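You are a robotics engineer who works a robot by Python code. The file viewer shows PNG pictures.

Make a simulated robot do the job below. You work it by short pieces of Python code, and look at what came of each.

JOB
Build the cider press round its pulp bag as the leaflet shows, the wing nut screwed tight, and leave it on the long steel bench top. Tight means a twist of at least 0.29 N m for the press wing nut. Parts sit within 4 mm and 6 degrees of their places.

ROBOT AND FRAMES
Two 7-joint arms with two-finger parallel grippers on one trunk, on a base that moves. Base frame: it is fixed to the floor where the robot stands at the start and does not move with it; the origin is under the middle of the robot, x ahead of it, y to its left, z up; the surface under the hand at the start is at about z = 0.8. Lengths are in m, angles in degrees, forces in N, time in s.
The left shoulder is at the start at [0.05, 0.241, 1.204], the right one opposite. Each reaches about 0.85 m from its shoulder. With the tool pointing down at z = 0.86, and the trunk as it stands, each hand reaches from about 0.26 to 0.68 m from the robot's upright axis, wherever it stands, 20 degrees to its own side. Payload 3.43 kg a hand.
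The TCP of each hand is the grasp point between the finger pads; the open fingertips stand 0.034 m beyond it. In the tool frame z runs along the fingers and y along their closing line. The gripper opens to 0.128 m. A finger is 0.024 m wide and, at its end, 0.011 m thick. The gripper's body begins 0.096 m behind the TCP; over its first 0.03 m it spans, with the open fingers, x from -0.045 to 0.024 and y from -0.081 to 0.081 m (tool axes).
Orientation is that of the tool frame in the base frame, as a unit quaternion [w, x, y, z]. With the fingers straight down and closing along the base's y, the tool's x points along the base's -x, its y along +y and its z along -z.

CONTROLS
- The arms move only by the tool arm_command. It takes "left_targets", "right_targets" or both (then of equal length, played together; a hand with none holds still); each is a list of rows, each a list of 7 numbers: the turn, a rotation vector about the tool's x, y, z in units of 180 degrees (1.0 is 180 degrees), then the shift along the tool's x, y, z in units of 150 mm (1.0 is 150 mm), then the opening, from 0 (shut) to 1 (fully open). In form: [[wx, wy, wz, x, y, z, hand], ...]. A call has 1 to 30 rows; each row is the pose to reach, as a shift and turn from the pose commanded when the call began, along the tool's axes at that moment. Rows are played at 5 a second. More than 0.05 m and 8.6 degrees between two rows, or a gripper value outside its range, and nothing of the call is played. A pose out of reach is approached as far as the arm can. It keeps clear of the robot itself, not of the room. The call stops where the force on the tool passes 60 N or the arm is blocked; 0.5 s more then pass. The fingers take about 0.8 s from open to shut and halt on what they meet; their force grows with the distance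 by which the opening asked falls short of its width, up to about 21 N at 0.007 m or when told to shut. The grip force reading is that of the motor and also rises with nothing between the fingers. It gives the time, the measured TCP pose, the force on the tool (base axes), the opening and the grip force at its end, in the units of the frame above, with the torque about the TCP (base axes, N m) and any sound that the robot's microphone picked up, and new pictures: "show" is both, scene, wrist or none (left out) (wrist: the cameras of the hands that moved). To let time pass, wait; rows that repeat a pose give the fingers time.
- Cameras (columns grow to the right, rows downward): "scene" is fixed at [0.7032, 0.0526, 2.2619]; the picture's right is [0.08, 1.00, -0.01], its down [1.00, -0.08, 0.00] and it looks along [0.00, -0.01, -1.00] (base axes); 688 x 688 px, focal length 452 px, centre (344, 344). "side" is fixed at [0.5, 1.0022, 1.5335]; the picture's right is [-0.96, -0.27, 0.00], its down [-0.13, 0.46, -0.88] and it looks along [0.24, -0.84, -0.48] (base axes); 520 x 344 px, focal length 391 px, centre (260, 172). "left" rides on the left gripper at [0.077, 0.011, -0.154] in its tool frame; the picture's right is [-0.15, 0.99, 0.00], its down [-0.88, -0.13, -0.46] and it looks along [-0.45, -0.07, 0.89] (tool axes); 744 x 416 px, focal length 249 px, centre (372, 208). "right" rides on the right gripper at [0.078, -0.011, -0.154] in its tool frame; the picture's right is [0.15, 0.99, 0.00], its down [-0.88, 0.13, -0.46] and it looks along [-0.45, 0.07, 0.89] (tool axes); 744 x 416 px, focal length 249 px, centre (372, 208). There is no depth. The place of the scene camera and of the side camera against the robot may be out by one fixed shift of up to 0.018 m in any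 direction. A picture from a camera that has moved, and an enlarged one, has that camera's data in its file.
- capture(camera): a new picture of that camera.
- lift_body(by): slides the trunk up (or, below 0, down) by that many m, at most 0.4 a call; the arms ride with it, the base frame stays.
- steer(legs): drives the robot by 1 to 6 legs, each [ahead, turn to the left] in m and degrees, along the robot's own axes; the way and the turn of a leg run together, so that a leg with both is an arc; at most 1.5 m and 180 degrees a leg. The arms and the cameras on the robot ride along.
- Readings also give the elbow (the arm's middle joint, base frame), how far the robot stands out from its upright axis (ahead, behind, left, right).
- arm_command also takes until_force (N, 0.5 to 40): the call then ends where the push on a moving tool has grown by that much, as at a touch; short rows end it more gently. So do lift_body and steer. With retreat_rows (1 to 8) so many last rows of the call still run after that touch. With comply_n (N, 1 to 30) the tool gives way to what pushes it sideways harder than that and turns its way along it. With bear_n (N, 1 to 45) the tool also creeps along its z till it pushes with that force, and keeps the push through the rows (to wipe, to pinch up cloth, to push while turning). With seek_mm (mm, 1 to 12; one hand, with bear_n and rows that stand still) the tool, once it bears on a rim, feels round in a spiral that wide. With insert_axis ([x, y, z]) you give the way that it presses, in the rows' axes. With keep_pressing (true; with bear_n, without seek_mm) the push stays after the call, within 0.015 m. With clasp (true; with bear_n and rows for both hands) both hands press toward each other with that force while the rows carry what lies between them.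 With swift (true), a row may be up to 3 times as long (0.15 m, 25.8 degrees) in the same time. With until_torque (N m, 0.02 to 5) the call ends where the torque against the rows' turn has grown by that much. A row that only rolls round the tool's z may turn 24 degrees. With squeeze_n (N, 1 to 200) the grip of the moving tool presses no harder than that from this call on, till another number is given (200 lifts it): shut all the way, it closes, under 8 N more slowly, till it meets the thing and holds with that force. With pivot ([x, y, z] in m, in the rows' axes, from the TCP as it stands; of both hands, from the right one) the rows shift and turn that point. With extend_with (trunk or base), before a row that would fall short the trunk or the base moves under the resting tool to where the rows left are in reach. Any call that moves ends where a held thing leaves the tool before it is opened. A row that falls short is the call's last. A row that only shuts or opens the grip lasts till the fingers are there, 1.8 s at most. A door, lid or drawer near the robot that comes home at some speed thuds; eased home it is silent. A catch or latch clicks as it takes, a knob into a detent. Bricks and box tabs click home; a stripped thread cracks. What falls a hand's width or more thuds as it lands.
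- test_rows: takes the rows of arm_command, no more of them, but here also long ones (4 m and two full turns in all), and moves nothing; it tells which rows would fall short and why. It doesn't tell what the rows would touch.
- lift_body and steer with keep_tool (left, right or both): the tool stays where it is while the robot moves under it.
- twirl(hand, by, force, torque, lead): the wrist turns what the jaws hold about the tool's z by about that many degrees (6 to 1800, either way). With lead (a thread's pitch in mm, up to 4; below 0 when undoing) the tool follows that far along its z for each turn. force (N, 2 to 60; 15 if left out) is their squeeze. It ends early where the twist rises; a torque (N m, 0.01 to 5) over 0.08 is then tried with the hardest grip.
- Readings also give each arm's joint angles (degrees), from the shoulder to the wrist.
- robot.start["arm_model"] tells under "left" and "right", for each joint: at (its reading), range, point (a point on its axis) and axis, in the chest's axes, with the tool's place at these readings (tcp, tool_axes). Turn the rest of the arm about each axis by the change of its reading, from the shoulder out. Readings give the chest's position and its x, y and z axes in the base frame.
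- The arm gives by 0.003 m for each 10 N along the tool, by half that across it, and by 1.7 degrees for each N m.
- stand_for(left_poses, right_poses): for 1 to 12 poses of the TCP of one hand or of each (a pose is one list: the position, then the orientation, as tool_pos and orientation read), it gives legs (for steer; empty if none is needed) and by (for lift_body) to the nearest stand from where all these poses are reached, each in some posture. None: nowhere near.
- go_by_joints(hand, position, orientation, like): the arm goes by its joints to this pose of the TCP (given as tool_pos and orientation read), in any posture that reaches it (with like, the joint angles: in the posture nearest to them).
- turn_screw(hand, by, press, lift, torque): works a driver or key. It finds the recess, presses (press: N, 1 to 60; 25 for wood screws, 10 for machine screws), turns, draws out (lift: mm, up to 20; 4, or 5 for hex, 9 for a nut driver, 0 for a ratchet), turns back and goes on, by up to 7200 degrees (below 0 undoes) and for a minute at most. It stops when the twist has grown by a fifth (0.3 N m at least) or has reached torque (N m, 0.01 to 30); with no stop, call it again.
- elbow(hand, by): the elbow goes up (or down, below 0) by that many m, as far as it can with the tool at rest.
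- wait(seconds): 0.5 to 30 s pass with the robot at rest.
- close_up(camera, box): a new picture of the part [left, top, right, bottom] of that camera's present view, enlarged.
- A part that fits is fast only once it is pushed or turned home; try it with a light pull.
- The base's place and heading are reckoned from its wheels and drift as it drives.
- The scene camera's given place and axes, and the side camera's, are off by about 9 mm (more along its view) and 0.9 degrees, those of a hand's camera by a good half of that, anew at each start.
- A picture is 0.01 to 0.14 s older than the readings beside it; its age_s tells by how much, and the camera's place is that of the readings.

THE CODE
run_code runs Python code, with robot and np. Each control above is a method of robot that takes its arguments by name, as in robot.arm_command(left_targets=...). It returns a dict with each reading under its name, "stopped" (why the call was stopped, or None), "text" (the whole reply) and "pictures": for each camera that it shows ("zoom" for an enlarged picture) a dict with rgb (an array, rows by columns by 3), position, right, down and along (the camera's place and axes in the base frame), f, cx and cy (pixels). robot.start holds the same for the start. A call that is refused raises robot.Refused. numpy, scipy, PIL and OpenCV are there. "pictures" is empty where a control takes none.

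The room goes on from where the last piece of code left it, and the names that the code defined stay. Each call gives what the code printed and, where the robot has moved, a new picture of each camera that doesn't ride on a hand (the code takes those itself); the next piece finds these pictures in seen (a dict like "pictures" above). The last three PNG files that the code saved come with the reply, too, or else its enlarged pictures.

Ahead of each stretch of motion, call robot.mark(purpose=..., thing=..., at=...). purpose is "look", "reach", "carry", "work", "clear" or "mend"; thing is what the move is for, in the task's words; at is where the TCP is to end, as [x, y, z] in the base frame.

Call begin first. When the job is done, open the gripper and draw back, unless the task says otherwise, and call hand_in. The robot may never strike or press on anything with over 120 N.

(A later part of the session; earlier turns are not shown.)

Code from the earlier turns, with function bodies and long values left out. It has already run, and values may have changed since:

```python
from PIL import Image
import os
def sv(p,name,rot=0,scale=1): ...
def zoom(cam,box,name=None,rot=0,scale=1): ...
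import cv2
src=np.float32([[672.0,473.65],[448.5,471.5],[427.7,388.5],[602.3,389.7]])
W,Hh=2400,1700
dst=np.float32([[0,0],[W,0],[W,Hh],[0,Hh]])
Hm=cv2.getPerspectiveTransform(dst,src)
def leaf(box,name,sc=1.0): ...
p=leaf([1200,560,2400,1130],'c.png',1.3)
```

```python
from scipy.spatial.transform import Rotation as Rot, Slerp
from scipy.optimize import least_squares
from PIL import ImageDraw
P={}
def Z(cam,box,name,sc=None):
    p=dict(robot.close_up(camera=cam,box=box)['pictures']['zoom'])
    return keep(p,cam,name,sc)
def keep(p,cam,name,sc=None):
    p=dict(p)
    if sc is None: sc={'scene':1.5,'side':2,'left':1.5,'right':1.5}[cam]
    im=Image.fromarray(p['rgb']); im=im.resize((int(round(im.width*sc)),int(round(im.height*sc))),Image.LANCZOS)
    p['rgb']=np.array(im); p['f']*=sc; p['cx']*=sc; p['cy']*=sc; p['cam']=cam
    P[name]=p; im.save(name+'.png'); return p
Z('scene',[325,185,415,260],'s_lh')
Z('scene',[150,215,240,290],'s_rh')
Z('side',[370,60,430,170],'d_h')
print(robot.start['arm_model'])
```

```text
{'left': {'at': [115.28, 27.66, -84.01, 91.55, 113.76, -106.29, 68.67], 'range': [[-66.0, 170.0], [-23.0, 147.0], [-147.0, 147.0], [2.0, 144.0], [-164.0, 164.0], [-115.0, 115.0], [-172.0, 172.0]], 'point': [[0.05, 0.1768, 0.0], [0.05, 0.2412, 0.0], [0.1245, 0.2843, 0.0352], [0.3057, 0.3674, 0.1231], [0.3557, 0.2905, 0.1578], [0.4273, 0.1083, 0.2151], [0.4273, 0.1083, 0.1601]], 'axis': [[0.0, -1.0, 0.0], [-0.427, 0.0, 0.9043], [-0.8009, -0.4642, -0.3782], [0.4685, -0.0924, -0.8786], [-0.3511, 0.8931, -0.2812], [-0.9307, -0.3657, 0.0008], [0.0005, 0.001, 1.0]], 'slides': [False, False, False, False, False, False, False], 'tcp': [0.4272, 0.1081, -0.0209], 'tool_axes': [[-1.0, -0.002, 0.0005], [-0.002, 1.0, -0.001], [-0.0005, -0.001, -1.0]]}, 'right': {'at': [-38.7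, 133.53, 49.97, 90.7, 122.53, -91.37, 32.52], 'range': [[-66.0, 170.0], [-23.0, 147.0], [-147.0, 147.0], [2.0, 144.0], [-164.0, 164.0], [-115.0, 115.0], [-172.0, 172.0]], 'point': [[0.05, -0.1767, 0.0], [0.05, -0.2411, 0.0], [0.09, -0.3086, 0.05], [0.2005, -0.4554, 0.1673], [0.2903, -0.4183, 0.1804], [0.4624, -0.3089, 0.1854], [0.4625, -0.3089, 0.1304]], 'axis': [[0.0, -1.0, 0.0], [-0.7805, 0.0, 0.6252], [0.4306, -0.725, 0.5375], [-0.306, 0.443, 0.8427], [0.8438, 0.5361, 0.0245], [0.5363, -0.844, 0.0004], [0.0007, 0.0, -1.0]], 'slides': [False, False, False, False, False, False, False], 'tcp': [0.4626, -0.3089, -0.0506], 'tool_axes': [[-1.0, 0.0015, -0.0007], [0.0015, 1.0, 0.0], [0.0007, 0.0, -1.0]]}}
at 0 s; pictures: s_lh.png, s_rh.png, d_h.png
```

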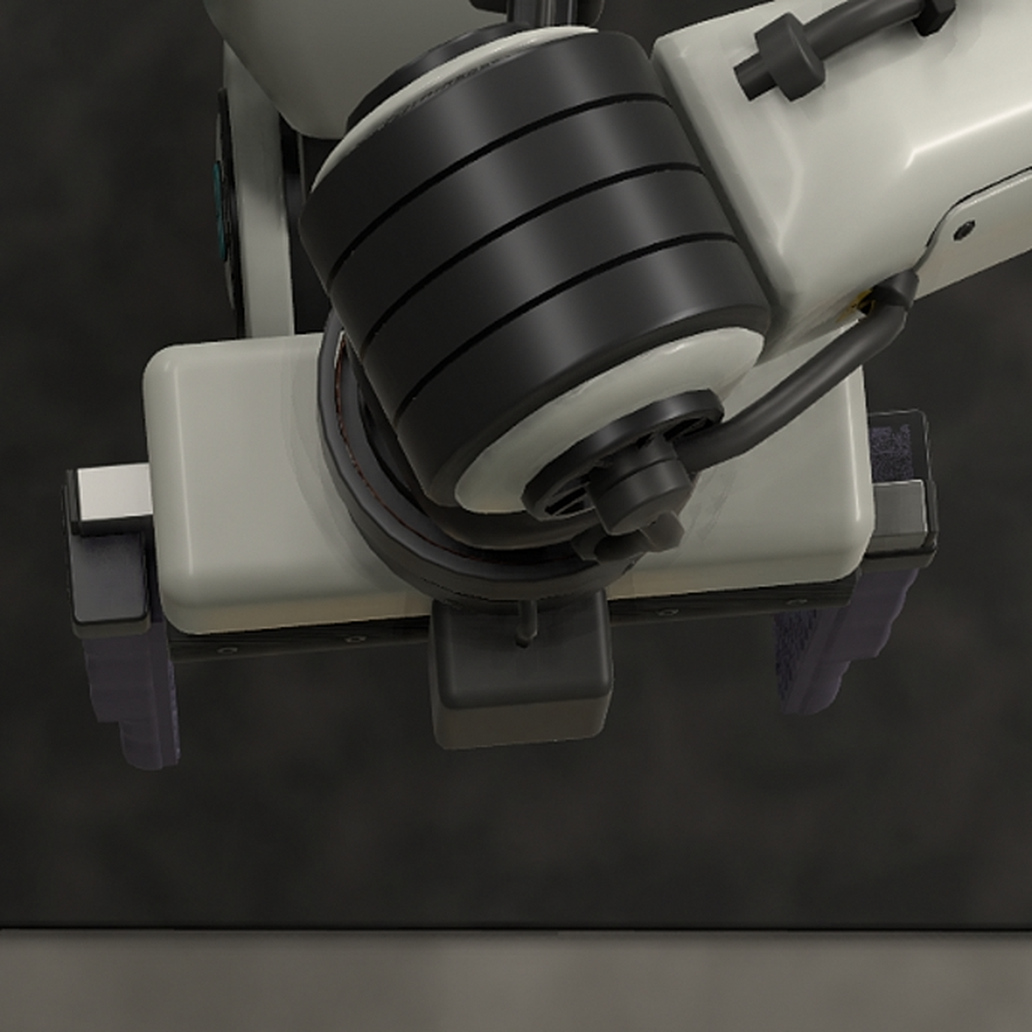

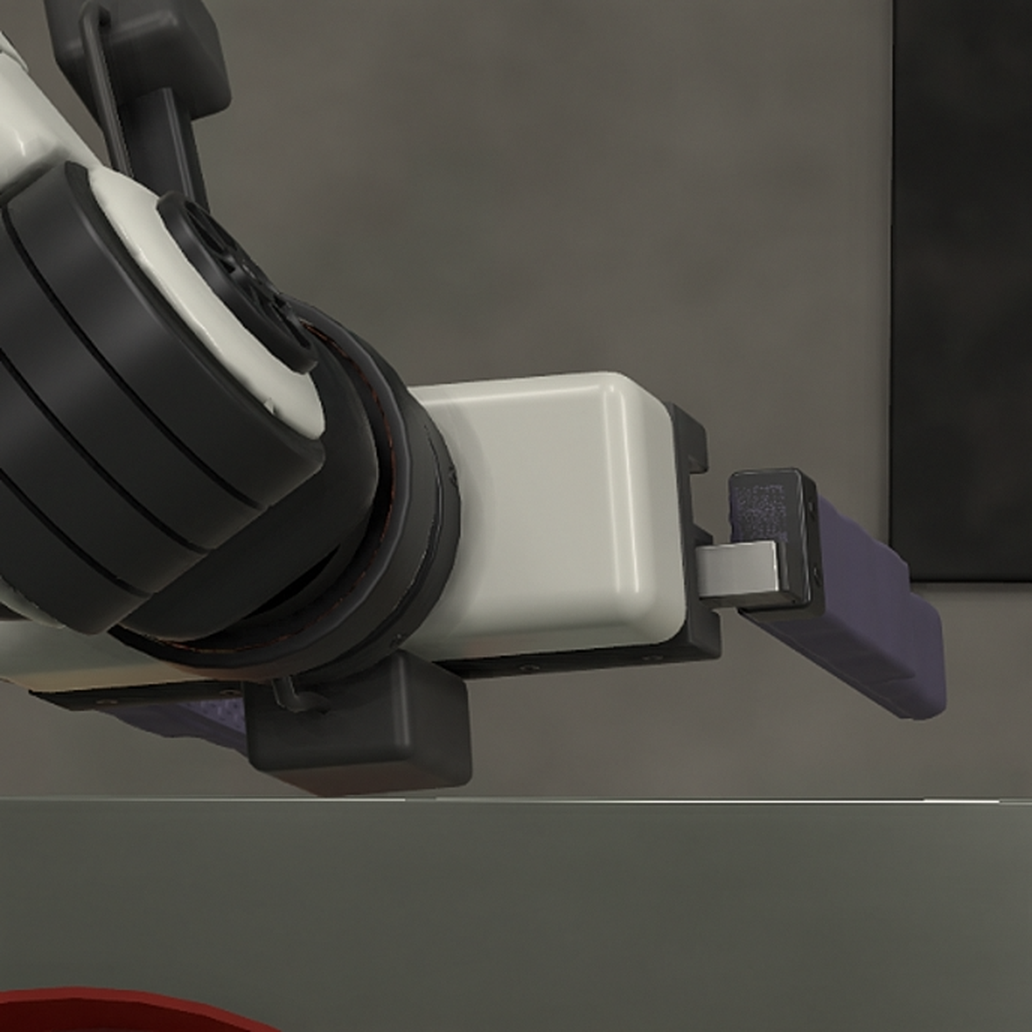

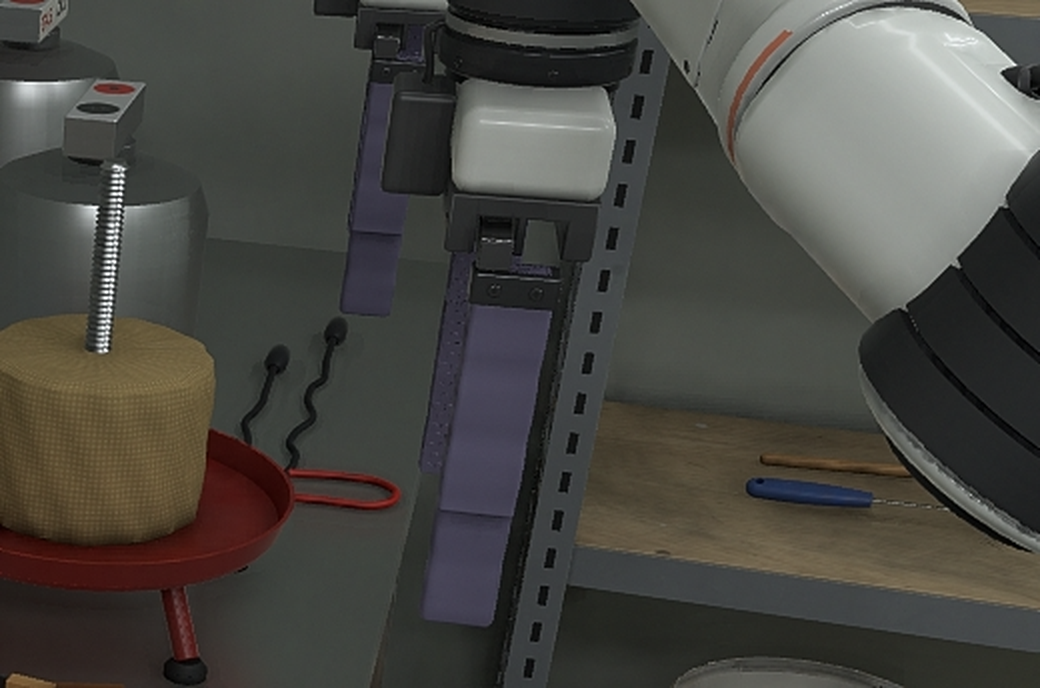

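```python
def cap(cam,name,sc=None):
    return keep(robot.capture(camera=cam)['pictures'][cam],cam,name,sc)
cap('left','L0',2); cap('right','R0',2)
for n in ['L0','R0']: print({k:v for k,v in P[n].items() if k!='rgb'})
```

```text
{'position': array([0.3495, 0.1209, 1.337 ]), 'right': array([ 0.1438,  0.9896, -0.0014]), 'down': array([ 0.8808, -0.1273,  0.4561]), 'along': array([ 0.4512, -0.0668, -0.89  ]), 'f': 498.2, 'cx': 744.0, 'cy': 416.0, 'age_s': 0.017, 'cam': 'left'}
{'position': array([ 0.3847, -0.3198,  1.3069]), 'right': array([-0.1441,  0.9895, -0.001 ]), 'down': array([0.8795, 0.1286, 0.4582]), 'along': array([ 0.4536,  0.0651, -0.8889]), 'f': 498.2, 'cx': 744.0, 'cy': 416.0, 'age_s': 0.018, 'cam': 'right'}
at 0 s; pictures: L0.png, R0.png
```

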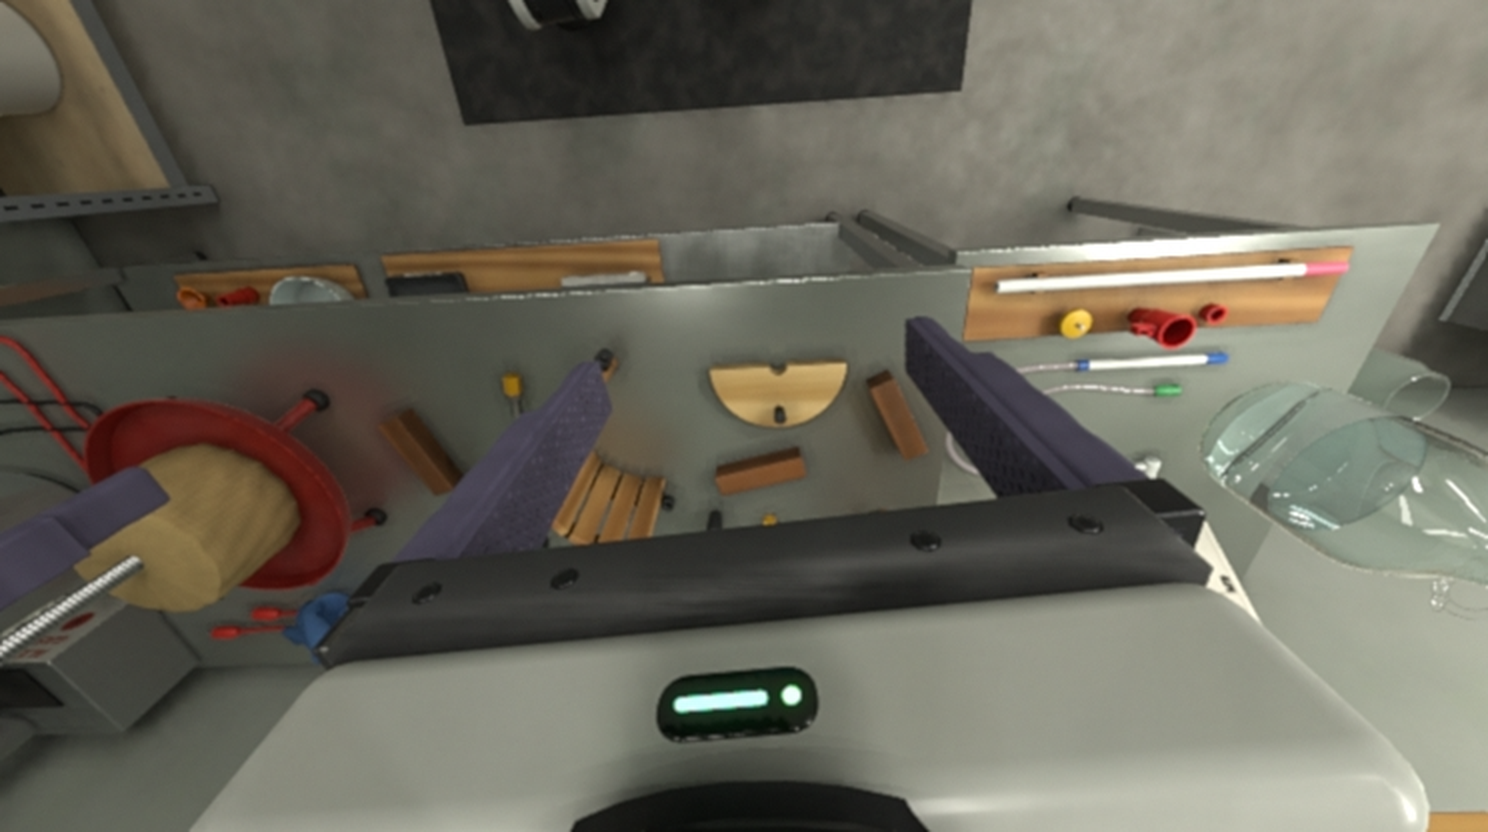

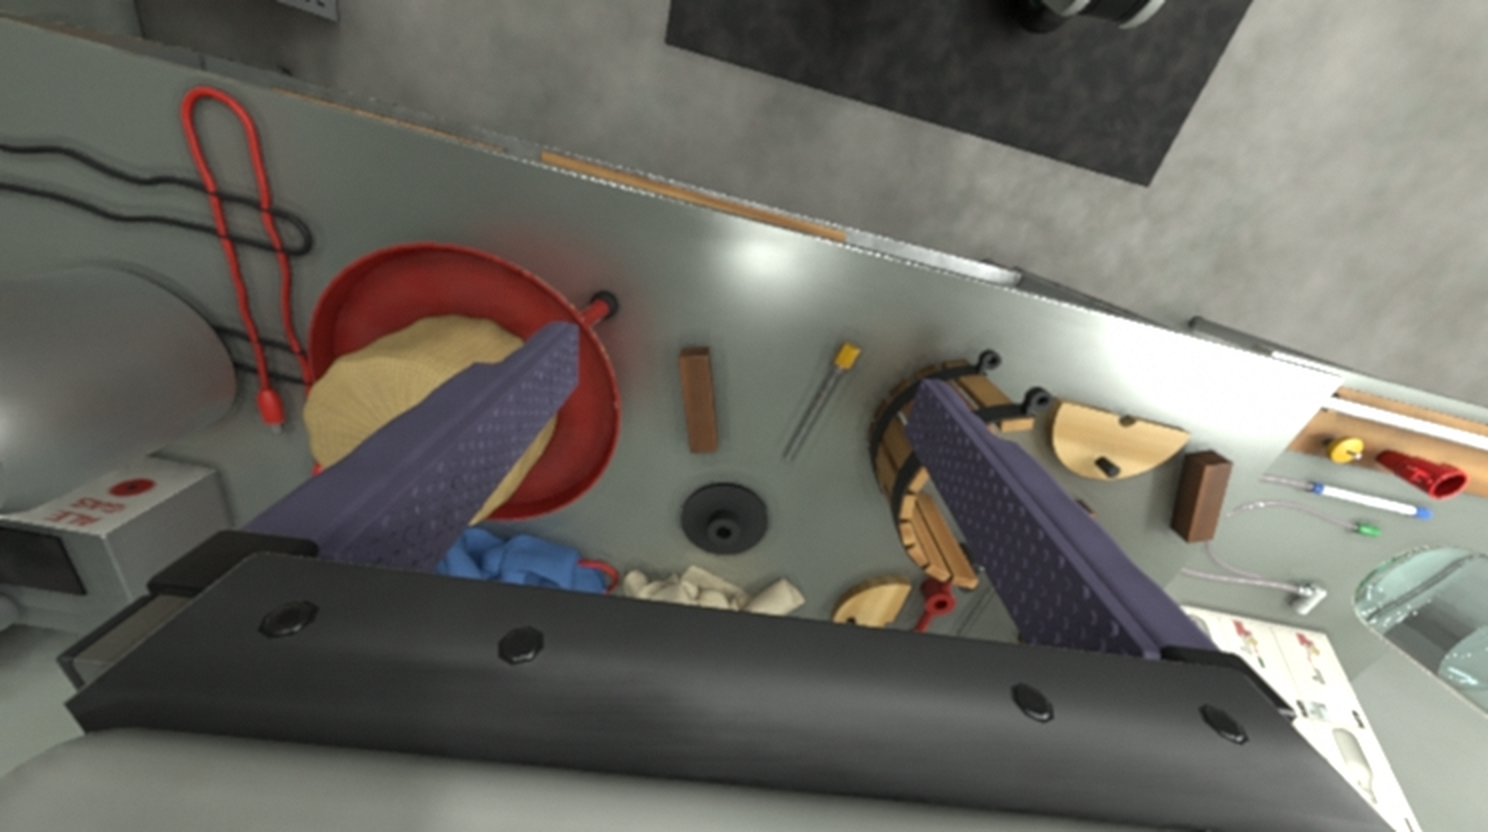

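```python
Z('scene',[335,285,435,385],'s1')
Z('side',[250,215,340,295],'d1')
Z('scene',[295,365,395,465],'s2')
```

```text
at 0 s; pictures: s1.png, d1.png, s2.png
```

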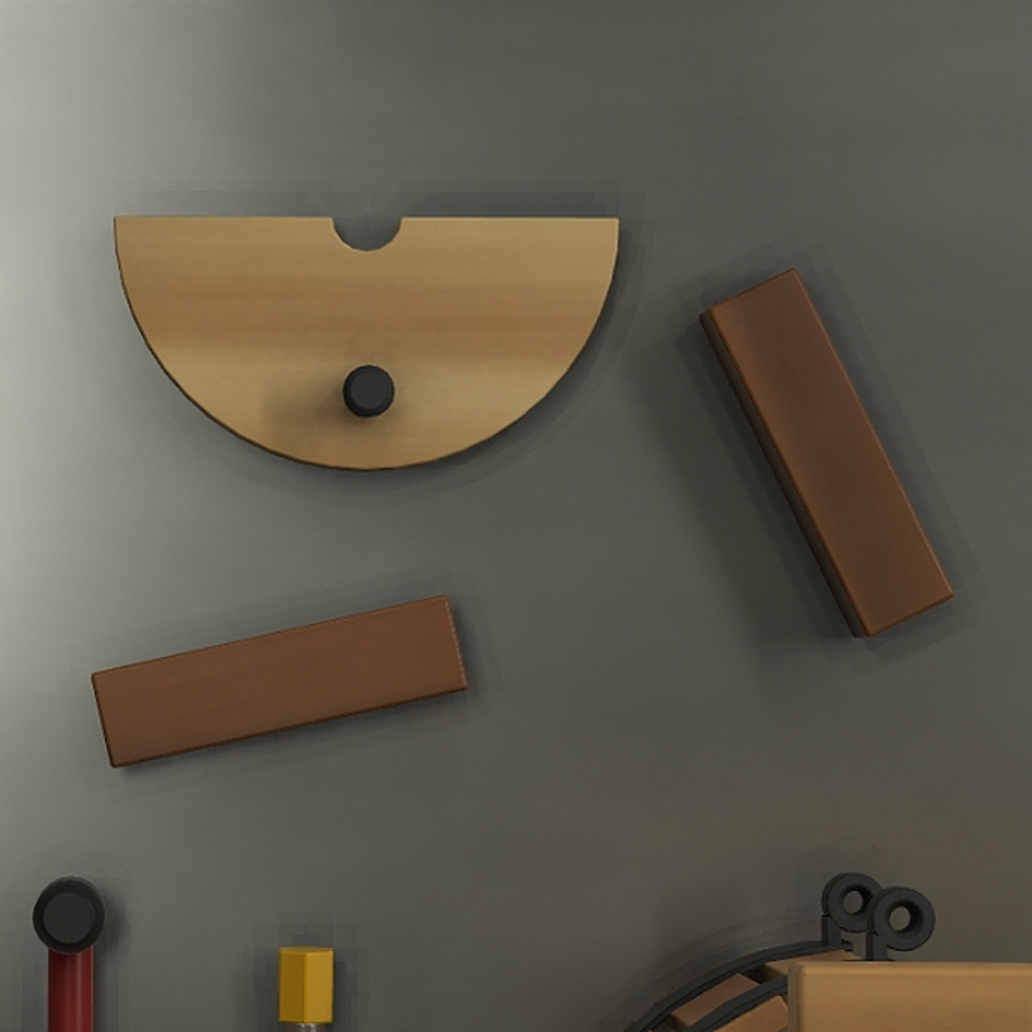

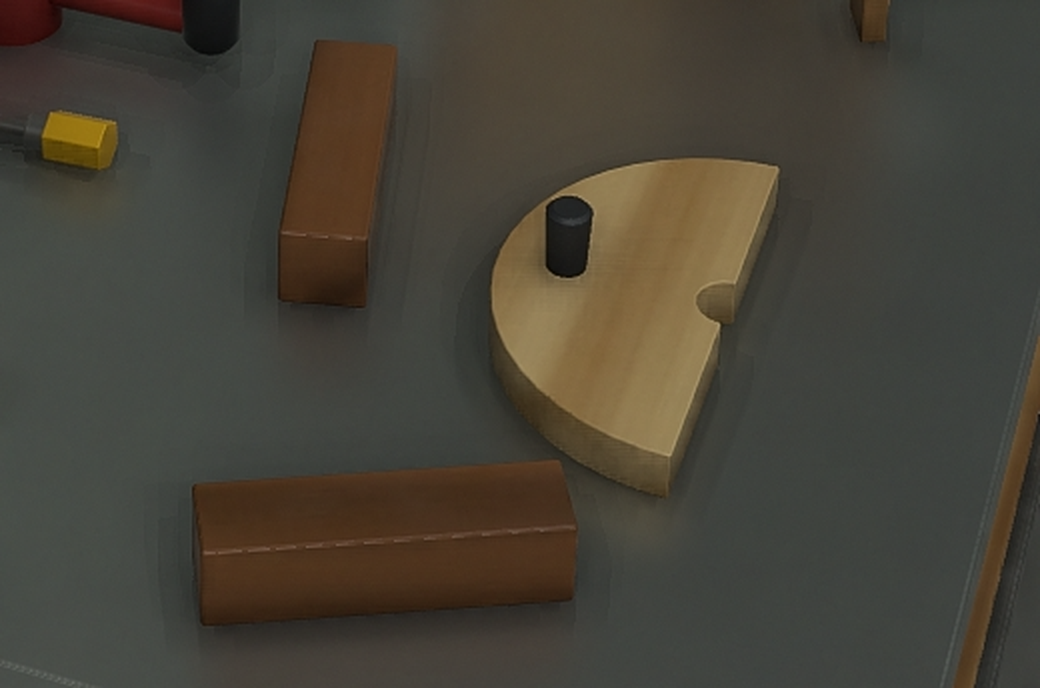

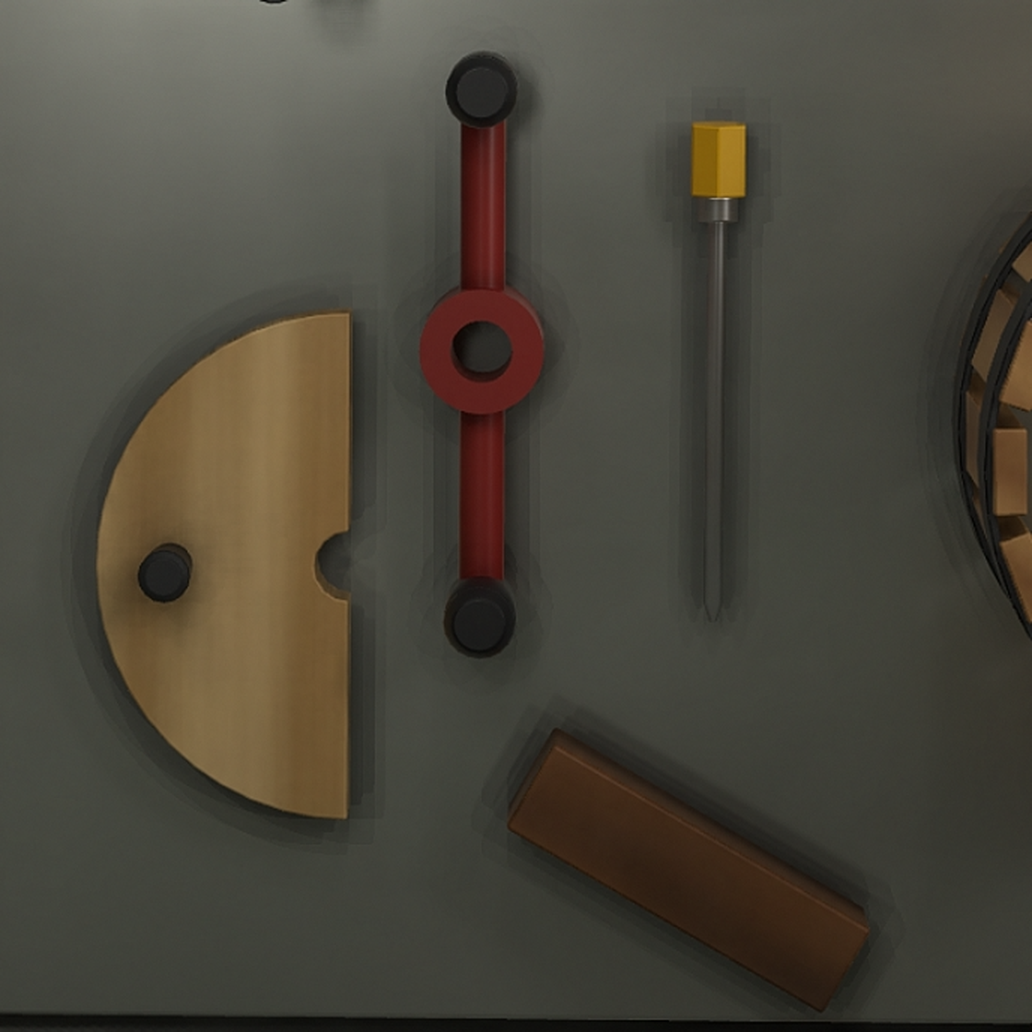

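```python
Z('scene',[210,280,340,410],'s3'); Z('scene',[100,280,215,395],'s4'); Z('scene',[295,280,445,470],'s5')
Z('side',[280,65,400,185],'d2'); Z('side',[255,155,365,235],'d3'); Z('side',[150,180,280,280],'d4')
for n in ['s3','s4','s5','d2','d3','d4']: os.remove(n+'.png')
Z('left',[330,140,490,270],'L1')
Z('right',[320,150,480,290],'R1')
Z('right',[460,150,630,320],'R2')
```

```text
at 0 s; pictures: L1.png, R1.png, R2.png
```

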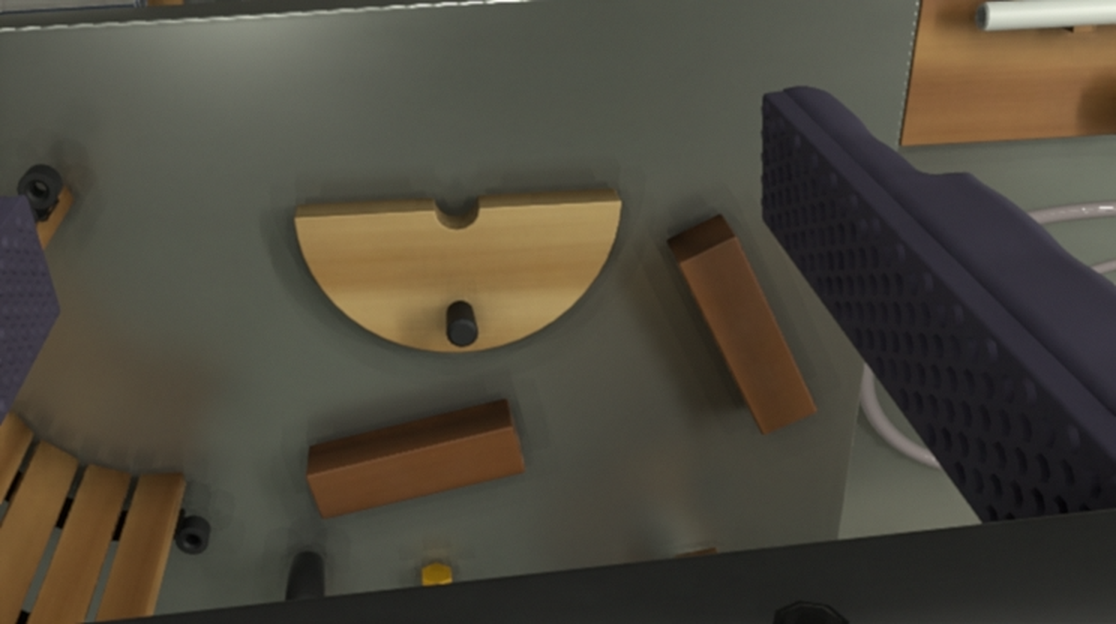

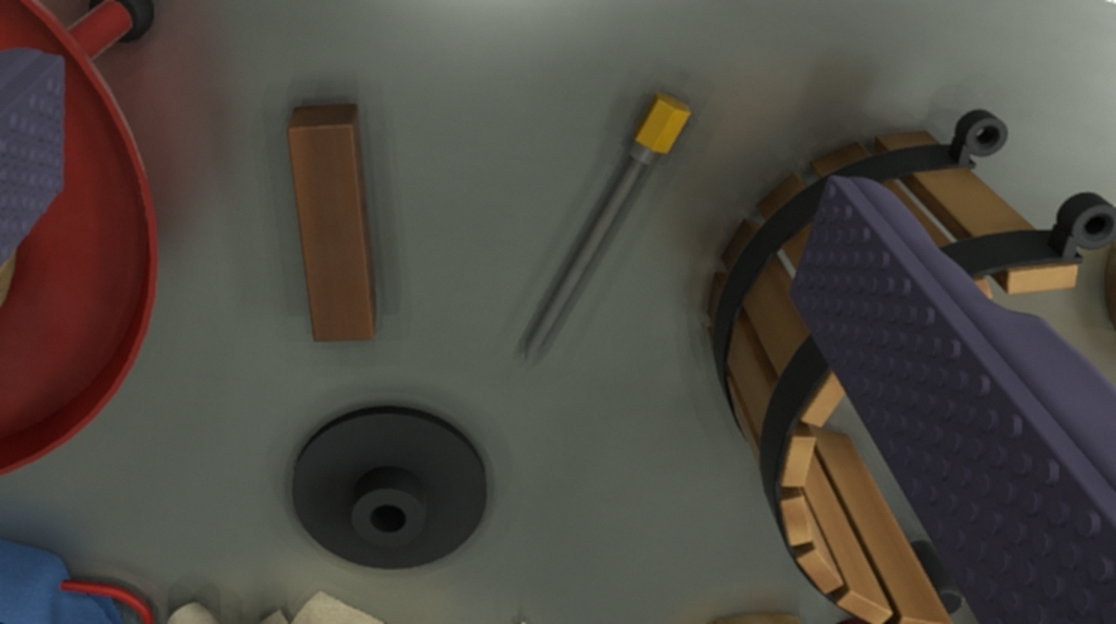

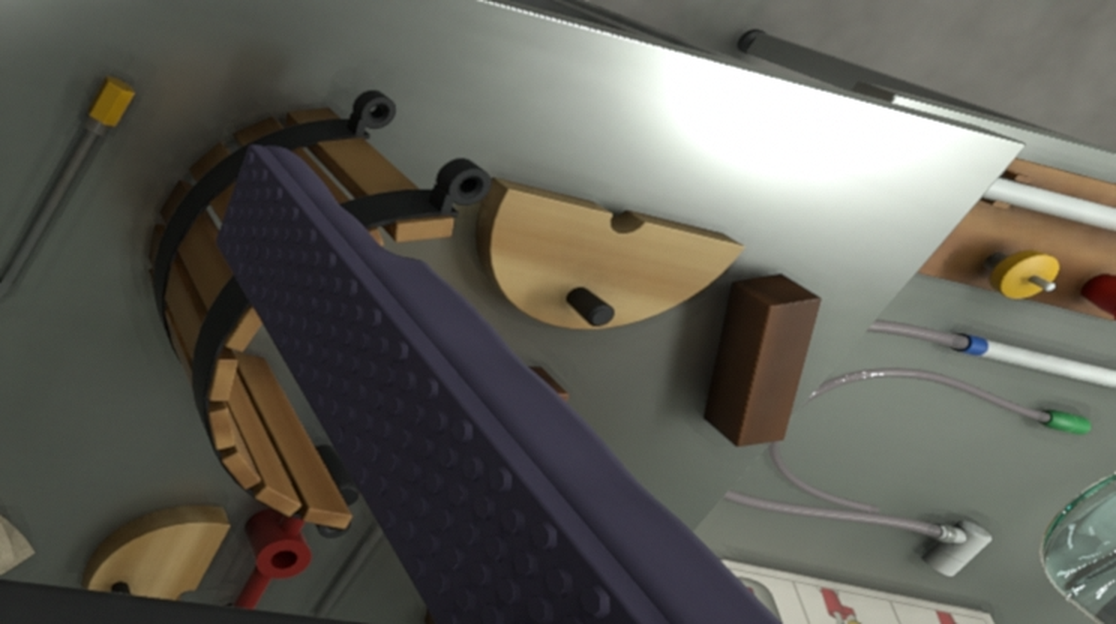

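```python
Z('left',[270,140,490,230],'L2')
Z('left',[0,170,230,330],'L3')
Z('right',[260,130,490,240],'R3')
```

```text
at 0 s; pictures: L2.png, L3.png, R3.png
```

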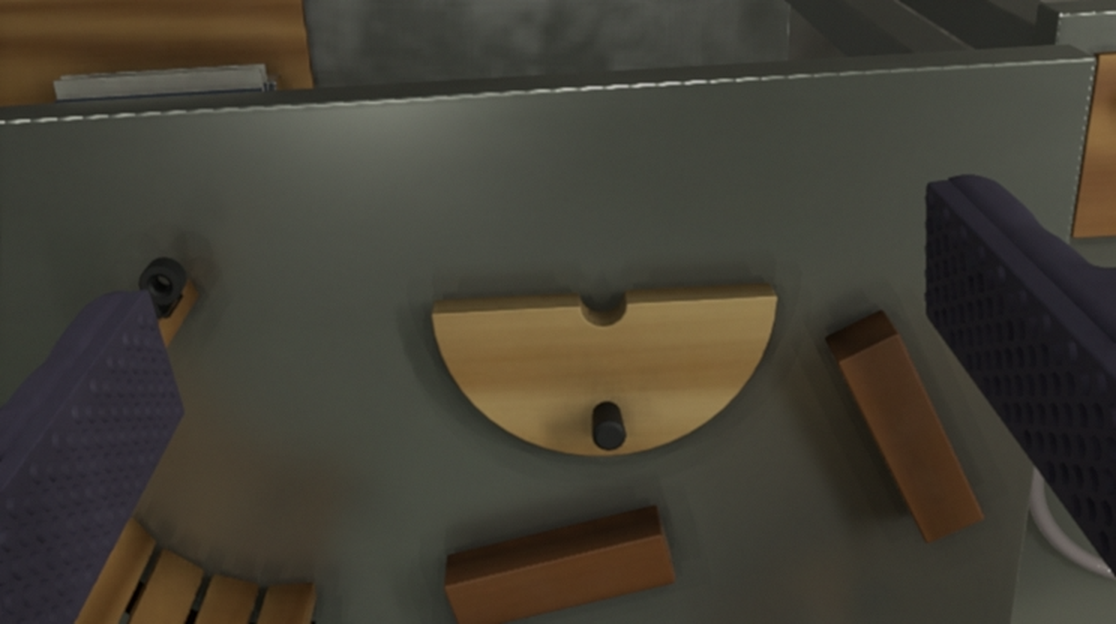

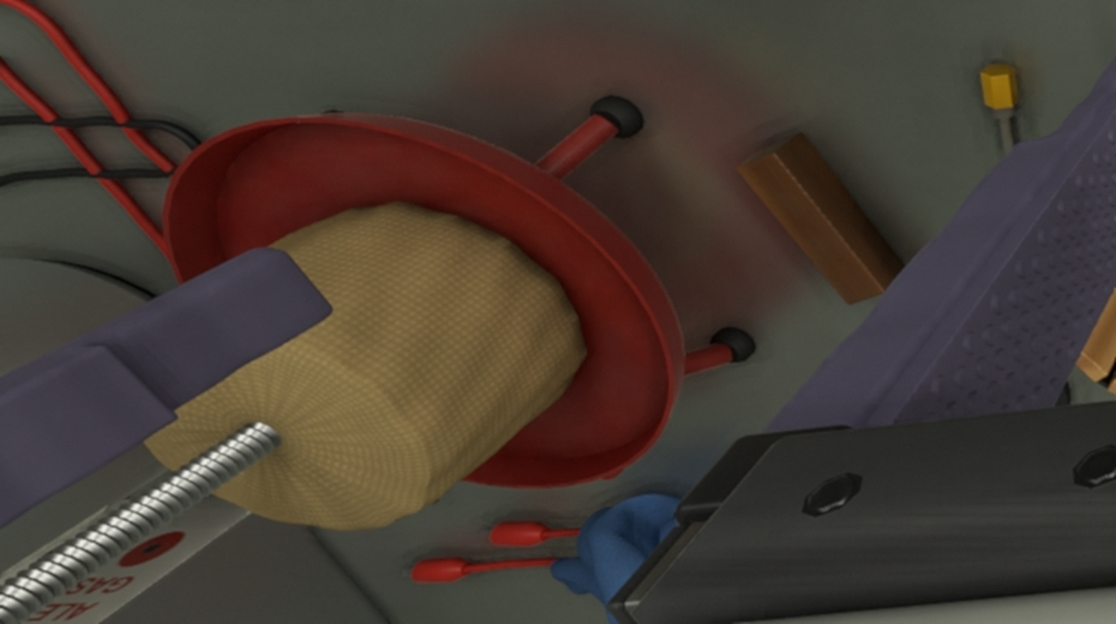

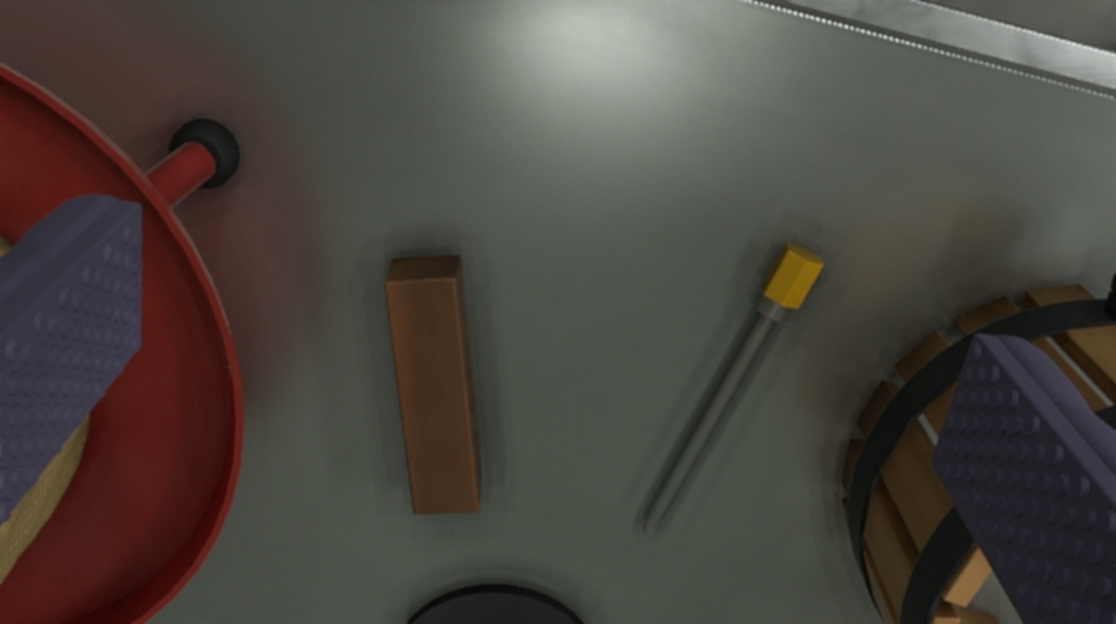

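```python
def Rq(q): q=np.array(q,float); return Rot.from_quat([q[1],q[2],q[3],q[0]]).as_matrix()
def qR(R): q=Rot.from_matrix(R).as_quat(); return [q[3],q[0],q[1],q[2]]
def state(r): return {h:(np.array(r[h+'_tool_pos']),Rq(r[h+'_orientation']),r[h+'_gripper_width']) for h in ('left','right')}
S0=state(robot.start)
for n in P: P[n]['S']=S0; P[n]['ep']=0
OBS=[]
def ob(pt,**kw):
    for n,uv in kw.items(): OBS.append((n,pt,uv[0],uv[1]))
ob('lid1a',s1=(114,217),d1=(779,167),L1=(295,218),R2=(506,190))
ob('lid1b',s1=(619,218),d1=(669,455),L1=(621,201),R2=(745,244))
ob('lid1na',s1=(331,217),d1=(736,283),L1=(435,211))
ob('lid1nb',s1=(402,218),d1=(719,323),L1=(480,208))
ob('lid1b0',d1=(666,496),L1=(616,189))
ob('knob1',s1=(369,390),d1=(569,207),L1=(463,332),R2=(601,314))
ob('b2a',s1=(92,674),d1=(397,45),L1=(307,477)); ob('b2b',s1=(446,596),d1=(368,237),L1=(515,425))
ob('b2c',s1=(467,688),d1=(281,233),L1=(524,471)); ob('b2d',s1=(113,767),d1=(316,41),L1=(323,518))
ob('b2b0',d1=(366,306),L1=(507,400))
ob('b3a',s1=(709,311),d1=(560,461),L1=(680,263),R2=(773,307)); ob('b3b',s1=(796,268),d1=(577,528),L1=(736,235),R2=(821,298))
ob('b3c',s1=(953,595),d1=(203,553),L1=(817,411),R2=(783,440)); ob('b3d',s1=(869,636),d1=(194,485),L1=(763,434),R2=(738,446))
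ob('b3b0',d1=(573,599),L1=(721,214),R2=(781,275))
ob('b1a',s3=(71,311),R3=(386,281),L3=(738,168)); ob('b1b',s3=(140,288),R3=(458,277),L3=(775,152))
ob('b1c',s3=(220,553),R3=(478,512),L3=(885,292)); ob('b1d',s3=(150,575),R3=(414,514),L3=(849,304))
ob('disc',s3=(298,825),d3=(245,141),R1=(388,518))
ob('An1',s3=(777,90),d3=(831,252),R1=(1094,224),R2=(467,184))
ob('An0',s3=(799,120),d3=(806,462),R1=(986,134),L1=(40,189))
ob('Af1',s3=(886,652),d3=(236,230)); ob('Af0',d3=(231,439),L1=(193,536))
ob('Bn1',s1=(903,918),d4=(611,338)); ob('Bn0',s1=(853,902),d4=(619,528))
ob('nut',s2=(482,351),d4=(663,201),R2=(286,557))
ob('nutn',s2=(481,91),d3=(82,464),d4=(824,199)); ob('nutf',s2=(479,622),d4=(508,133))
ob('knob2',s2=(163,575),d4=(617,59))
ob('lid2n',s2=(350,313),d4=(725,183),R2=(231,523)); ob('lid2f',s2=(347,819),d4=(432,122))
ob('spin',s4=(181,507),d2=(491,123))
ob('foot1',s4=(860,279),d2=(557,586),L3=(617,117),R3=(205,153)); ob('foot2',s4=(856,783),d2=(307,544),L3=(733,344))
# tool-fixed points: (hand,kind,sx,sy)
ob(('left','pad',1,-1),L2=(148,291)); ob(('left','pad',-1,-1),L2=(184,412)); ob(('left','pad',1,1),L2=(927,184)); ob(('left','pad',-1,1),L2=(927,314))
ob(('right','pad',1,-1),R3=(141,204)); ob(('right','pad',-1,-1),R3=(141,347)); ob(('right','pad',1,1),R3=(975,334)); ob(('right','pad',-1,1),R3=(933,463))
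for h,n,sx,l in [('left','L0',1,[(427,593),(565,579),(926,541),(1087,523)]),('right','R0',1,[(288,619),(521,645),(1033,703),(1224,723)]),
                 ('left','s_lh',-1,[(227,650),(355,639),(668,612),(796,602)]),('right','s_rh',-1,[(106,702),(231,692),(530,668),(652,658)])]:
    for (k,sy),uv in zip([('so',-1),('si',-1),('si',1),('so',1)],l): OBS.append((n,(h,k,sx,sy),uv[0],uv[1]))
ob(('left','out',0,1),d_h=(457,622)); ob(('right','out',0,1),d_h=(365,314),L3=(307,280))
SAMEZ=[['b1a','b1b','b1c','b1d','b2a','b2b','b2c','b2d','b3a','b3b','b3c','b3d'],['lid1a','lid1b','lid1na','lid1nb','lid2n','lid2f'],['lid1b0','b2b0','b3b0'],['knob1','knob2'],['foot1','foot2'],['nutn','nutf']]
CAMS=['scene','side','left','right']
CAL={c:np.zeros(6) for c in CAMS}; EP={0:np.zeros(3)}
G0=np.array([0.012,0.034,0.0,0.024,0.055,0.027,-0.105,0.0105,0.034]); GS=np.array([0.001,0.0005,0.0007,0.002,0.01,0.01,0.01,0.002,0.001]); G=G0.copy()
def Rz(a): c,s=np.cos(a),np.sin(a); return np.array([[c,-s,0],[s,c,0],[0,0,1]])
def epT(e,EP_=None):
    v=(EP_ or EP)[e]; return Rz(v[2]),np.array([v[0],v[1],0])
def campose(p,CAL_=None,EP_=None):
    c=(CAL_ or CAL)[p['cam']]
    R=np.c_[p['right'],p['down'],p['along']]; U,_,Vt=np.linalg.svd(R); R=U@Vt
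    t=p['position']+R@c[:3]; R=R@Rot.from_rotvec(c[3:]).as_matrix()
    if p['cam'] in('left','right'):
        Re,te=epT(p['ep'],EP_); t=Re@t+te; R=Re@R
    return t,R
def proj(n,X,pose=None):
    p=P[n]; t,R=pose or campose(p); Y=(np.asarray(X,float)-t)@R
    return np.stack([p['cx']+p['f']*Y[...,0]/Y[...,2],p['cy']+p['f']*Y[...,1]/Y[...,2]],-1)
def ray(n,u,v):
    p=P[n]; t,R=campose(p); d=R@np.array([(u-p['cx'])/p['f'],(v-p['cy'])/p['f'],1]); return t,d/np.linalg.norm(d)
def onz(n,u,v,z):
    t,d=ray(n,u,v); return t+d*(z-t[2])/d[2]
def tri(*l):
    A=np.zeros((3,3)); b=np.zeros(3)
    for n,u,v in l:
        t,d=ray(n,u,v); M=np.eye(3)-np.outer(d,d); A+=M; b+=M@t
    return np.linalg.solve(A,b)
def toolpt(pt,p,G_,EP_=None):
    h,k,sx,sy=pt; t,R,w=p['S'][h]
    if k=='pad': x=[sx*G_[0],sy*(w/2+G_[2]),G_[1]]
    elif k=='so': x=[sx*G_[3],sy*G_[4],G_[6]]
    elif k=='si': x=[sx*G_[3],sy*G_[5],G_[6]]
    elif k=='out': x=[0,sy*(w/2+G_[7]),G_[8]]
    Re,te=epT(p['ep'],EP_); return Re@(t+R@np.array(x))+te
PT={}; PRIOR=[]
def BA(verbose=True):
    global G
    names=sorted({o[1] for o in OBS if isinstance(o[1],str)})
    for k in names:
        if k not in PT:
            l=[(o[0],o[2],o[3]) for o in OBS if o[1]==k]; PT[k]=tri(*l)
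    eps=[e for e in EP if e!=0]
    x0=np.concatenate([CAL[c] for c in CAMS]+[G]+[EP[e] for e in eps]+[PT[k] for k in names])
    pics=sorted({o[0] for o in OBS})
    def un(x):
        C={c:x[6*i:6*i+6] for i,c in enumerate(CAMS)}; g=x[24:33]; E={0:np.zeros(3)}
        for i,e in enumerate(eps): E[e]=x[33+3*i:36+3*i]
        o=33+3*len(eps); return C,g,E,{k:x[o+3*i:o+3*i+3] for i,k in enumerate(names)}
    def res(x,raw=False):
        C,g,E,X=un(x); ps={n:campose(P[n],C,E) for n in pics}; r=[]
        for n,k,u,v in OBS:
            Y=X[k] if isinstance(k,str) else toolpt(k,P[n],g,E)
            e=proj(n,Y,ps[n])-[u,v]
            d=np.linalg.norm(Y-ps[n][0])
            sg=np.hypot(1.5,P[n]['f']*(0.00025 if P[n]['cam'] in('left','right') else 0.0002)/d)
            r.append(e if raw else e/sg)
        if raw: return r
        for c in CAMS:
            s=np.array([.013,.013,.025,.012,.012,.012]) if c in('scene','side') else np.array([.005,.005,.015,.008,.008,.008])
            r.append(C[c]/s)
        r.append((g-G0)/GS)
        for e in eps: r.append(E[e]/[.03,.03,.03])
        for grp in SAMEZ:
            z=np.array([X[k][2] for k in grp if k in X]); r.append((z-z.mean())/0.0003)
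        for k,i,val,sg in PRIOR: r.append([(X[k][i]-val)/sg])
        return np.concatenate(r)
    s=least_squares(res,x0,loss='soft_l1',x_scale=0.01)
    C,G,E,X=un(s.x); CAL.update(C); EP.update(E); PT.update(X)
    if verbose:
        rr=res(s.x,True); print('cost',s.cost,'n',len(OBS),'rms',np.sqrt(np.mean(np.square(rr))))
        for o,e in zip(OBS,rr):
            if np.linalg.norm(e)>4: print('  big',o,np.round(e,1))
        for c in CAMS: print(c,np.round(CAL[c][:3]*1000,1),np.round(np.degrees(CAL[c][3:]),2))
        print('G',np.round(G*1000,1)); print({e:np.round(EP[e],4) for e in EP})
    return s
np.set_printoptions(precision=4,suppress=True,linewidth=160)
s=BA()
for k in sorted(PT): print(k,PT[k])
```

```text
cost 44.19076095789338 n 135 rms 1.0275311549413046
  big ('d4', 'lid2n', 725, 183) [-6.4  0.1]
  big ('R3', ('right', 'pad', -1, 1), 933, 463) [-4.1  0.1]
scene [-5.5 -9.2  7.9] [ 0.58 -0.37 -0.46]
side [11.1  1.1  2.6] [ 0.37 -0.03 -0.  ]
left [ -4.8   2.3 -10. ] [-0.73 -0.09 -0.31]
right [-1.8 -2.2 14.6] [ 0.22  0.19 -0.9 ]
G [  11.5   33.9    0.2   23.2   53.2   29.2 -103.4    9.8   34.2]
{0: array([0., 0., 0.])}
Af0 [ 0.7291 -0.0394  0.8335]
Af1 [ 0.729  -0.0394  0.9244]
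An0 [ 0.5191 -0.063   0.8456]
An1 [ 0.5191 -0.0637  0.9344]
Bn0 [0.7853 0.2503 0.8479]
Bn1 [0.7849 0.2509 0.9379]
b1a [ 0.5707 -0.3592  0.8291]
b1b [ 0.5638 -0.3309  0.8292]
b1c [ 0.672  -0.3073  0.8292]
b1d [ 0.6783 -0.3356  0.8291]
b2a [0.6995 0.0273 0.8292]
b2b [0.6837 0.1367 0.8292]
b2b0 [0.6838 0.1366 0.801 ]
b2c [0.7122 0.1409 0.8291]
b2d [0.7282 0.0316 0.8291]
b3a [0.6031 0.2237 0.8292]
b3b [0.5926 0.2504 0.8291]
b3b0 [0.5929 0.2501 0.801 ]
b3c [0.6957 0.2905 0.8292]
b3d [0.706  0.264  0.8292]
disc [ 0.7825 -0.2845  0.827 ]
foot1 [ 0.5369 -0.4398  0.8029]
foot2 [ 0.7173 -0.4545  0.8029]
knob1 [0.6202 0.1173 0.8403]
knob2 [ 0.9107 -0.0925  0.8402]
lid1a [0.5598 0.0445 0.8172]
lid1b [0.5724 0.1992 0.8173]
lid1b0 [0.5728 0.1995 0.8011]
lid1na [0.565  0.1112 0.8172]
lid1nb [0.567  0.1328 0.8172]
lid2f [ 0.9929 -0.0442  0.8173]
lid2n [ 0.8377 -0.0313  0.8172]
nut [0.8515 0.0088 0.83  ]
nutf [0.9305 0.0021 0.8498]
nutn [0.7717 0.0149 0.8498]
spin [ 0.6192 -0.5403  1.0979]
at 0 s; pictures: none, as the robot has not moved
```

```python
def circfit(X):
    X=np.array(X)[:,:2]; A=np.c_[2*X,np.ones(len(X))]; s=np.linalg.lstsq(A,(X**2).sum(1),rcond=None)[0]
    r=np.sqrt(s[2]+s[0]**2+s[1]**2); return s[:2],r,np.abs(np.linalg.norm(X-s[:2],axis=1)-r).max()
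def circ3(obs,z0):
    def f(x):
        return [np.linalg.norm(onz(n,u,v,x[2])[:2]-x[:2])-x[3] for n,u,v in obs]
    c,r,_=circfit([onz(n,u,v,z0) for n,u,v in obs]); s=least_squares(f,[c[0],c[1],z0,r]); return s.x,np.abs(s.fun).max()
rim=[('s4',505,122),('s4',104,525),('s4',905,525),('s4',505,927),('s4',815,268),('s4',835,752),('d2',279,407),('d2',659,423),('L3',163,225),('L3',320,115)]
print('rim',circ3(rim,0.87))
print('spindle base',tri(('s4',378,517),('d2',478,290),('L3',262,435)))
print('spout tip',tri(('s4',552,1004),('d2',246,432)))
print('floor circle z: ',[ (z,circfit([onz('s4',u,v,z) for u,v in [(530,154),(887,520),(530,897),(200,365),(185,640),(780,255)]])) for z in (0.85,0.855,0.86,0.865)])
print('bag top',[circfit([onz('s4',u,v,z) for u,v in [(410,277),(155,480),(616,480),(380,752),(240,325),(530,705),(200,640),(570,370)]]) for z in (0.96,0.97)])
# staves of half A: inner top corners
print('end staves',tri(('s3',800,595),('d3',305,166)),tri(('s3',875,593),('d3',302,197)),tri(('s3',773,128),('d3',790,234),('R1',1077,264)))
print('pin1 head end',tri(('s3',498,199),('R3',806,255),('L3',998,70)),'collar',tri(('s3',487,270),('R3',770,315)),'tip',tri(('s3',438,575),('R3',646,528)))
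print('pin2 head',tri(('s2',719,125),('d1',109,145)),tri(('s2',718,197),('d1',44,136)))
for z in (0.803,0.809): print(z,onz('s2',711,622,z),onz('s2',719,125,z),onz('s3',438,575,z),onz('s3',498,199,z))
print('b4',[onz('s2',u,v,0.8292) for u,v in [(556,743),(869,930),(822,1011),(508,827)]])
Z('scene',[275,283,335,343],'s6'); Z('scene',[280,320,340,380],'s7'); Z('side',[295,115,375,175],'d5')
```

```text
rim (array([ 0.6192, -0.5384,  0.8864,  0.1366]), np.float64(0.0007122766304281936))
spindle base [ 0.6191 -0.5387  0.9785]
spout tip [ 0.7849 -0.5531  0.8419]
floor circle z:  [(0.85, (array([ 0.6182, -0.5459]), np.float64(0.12775506889883514), np.float64(0.0020708523546491275))), (0.855, (array([ 0.6185, -0.5438]), np.float64(0.1273001115182978), np.float64(0.0020634776996109327))), (0.86, (array([ 0.6188, -0.5417]), np.float64(0.12684515413775765), np.float64(0.002056103044570781))), (0.865, (array([ 0.619 , -0.5396]), np.float64(0.1263901967572164), np.float64(0.002048728389528978)))]
bag top [(array([ 0.6171, -0.5442]), np.float64(0.07555432058237996), np.float64(0.0027503290531512986)), (array([ 0.6177, -0.5396]), np.float64(0.07497045371853325), np.float64(0.0027290751263542162))]
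end staves [ 0.7077 -0.0678  0.9391] [ 0.706  -0.0408  0.9409] [ 0.5337 -0.0656  0.9385]
pin1 head end [ 0.5375 -0.1887  0.8098] collar [ 0.5662 -0.1962  0.8094] tip [ 0.6867 -0.2262  0.7994]
pin2 head [0.7895 0.0864 0.8092] [0.8129 0.0847 0.807 ]
0.803 [0.9436 0.0724 0.803 ] [0.7902 0.0866 0.803 ] [ 0.6871 -0.2261  0.803 ] [ 0.537  -0.1904  0.803 ]
0.809 [0.9426 0.0722 0.809 ] [0.7898 0.0865 0.809 ] [ 0.6871 -0.2249  0.809 ] [ 0.5377 -0.1894  0.809 ]
b4 [array([0.9723, 0.022 , 0.8292]), array([1.0359, 0.1126, 0.8292]), array([1.0594, 0.0965, 0.8292]), array([0.9967, 0.0055, 0.8292])]
at 0 s; pictures: s6.png, s7.png, d5.png
```

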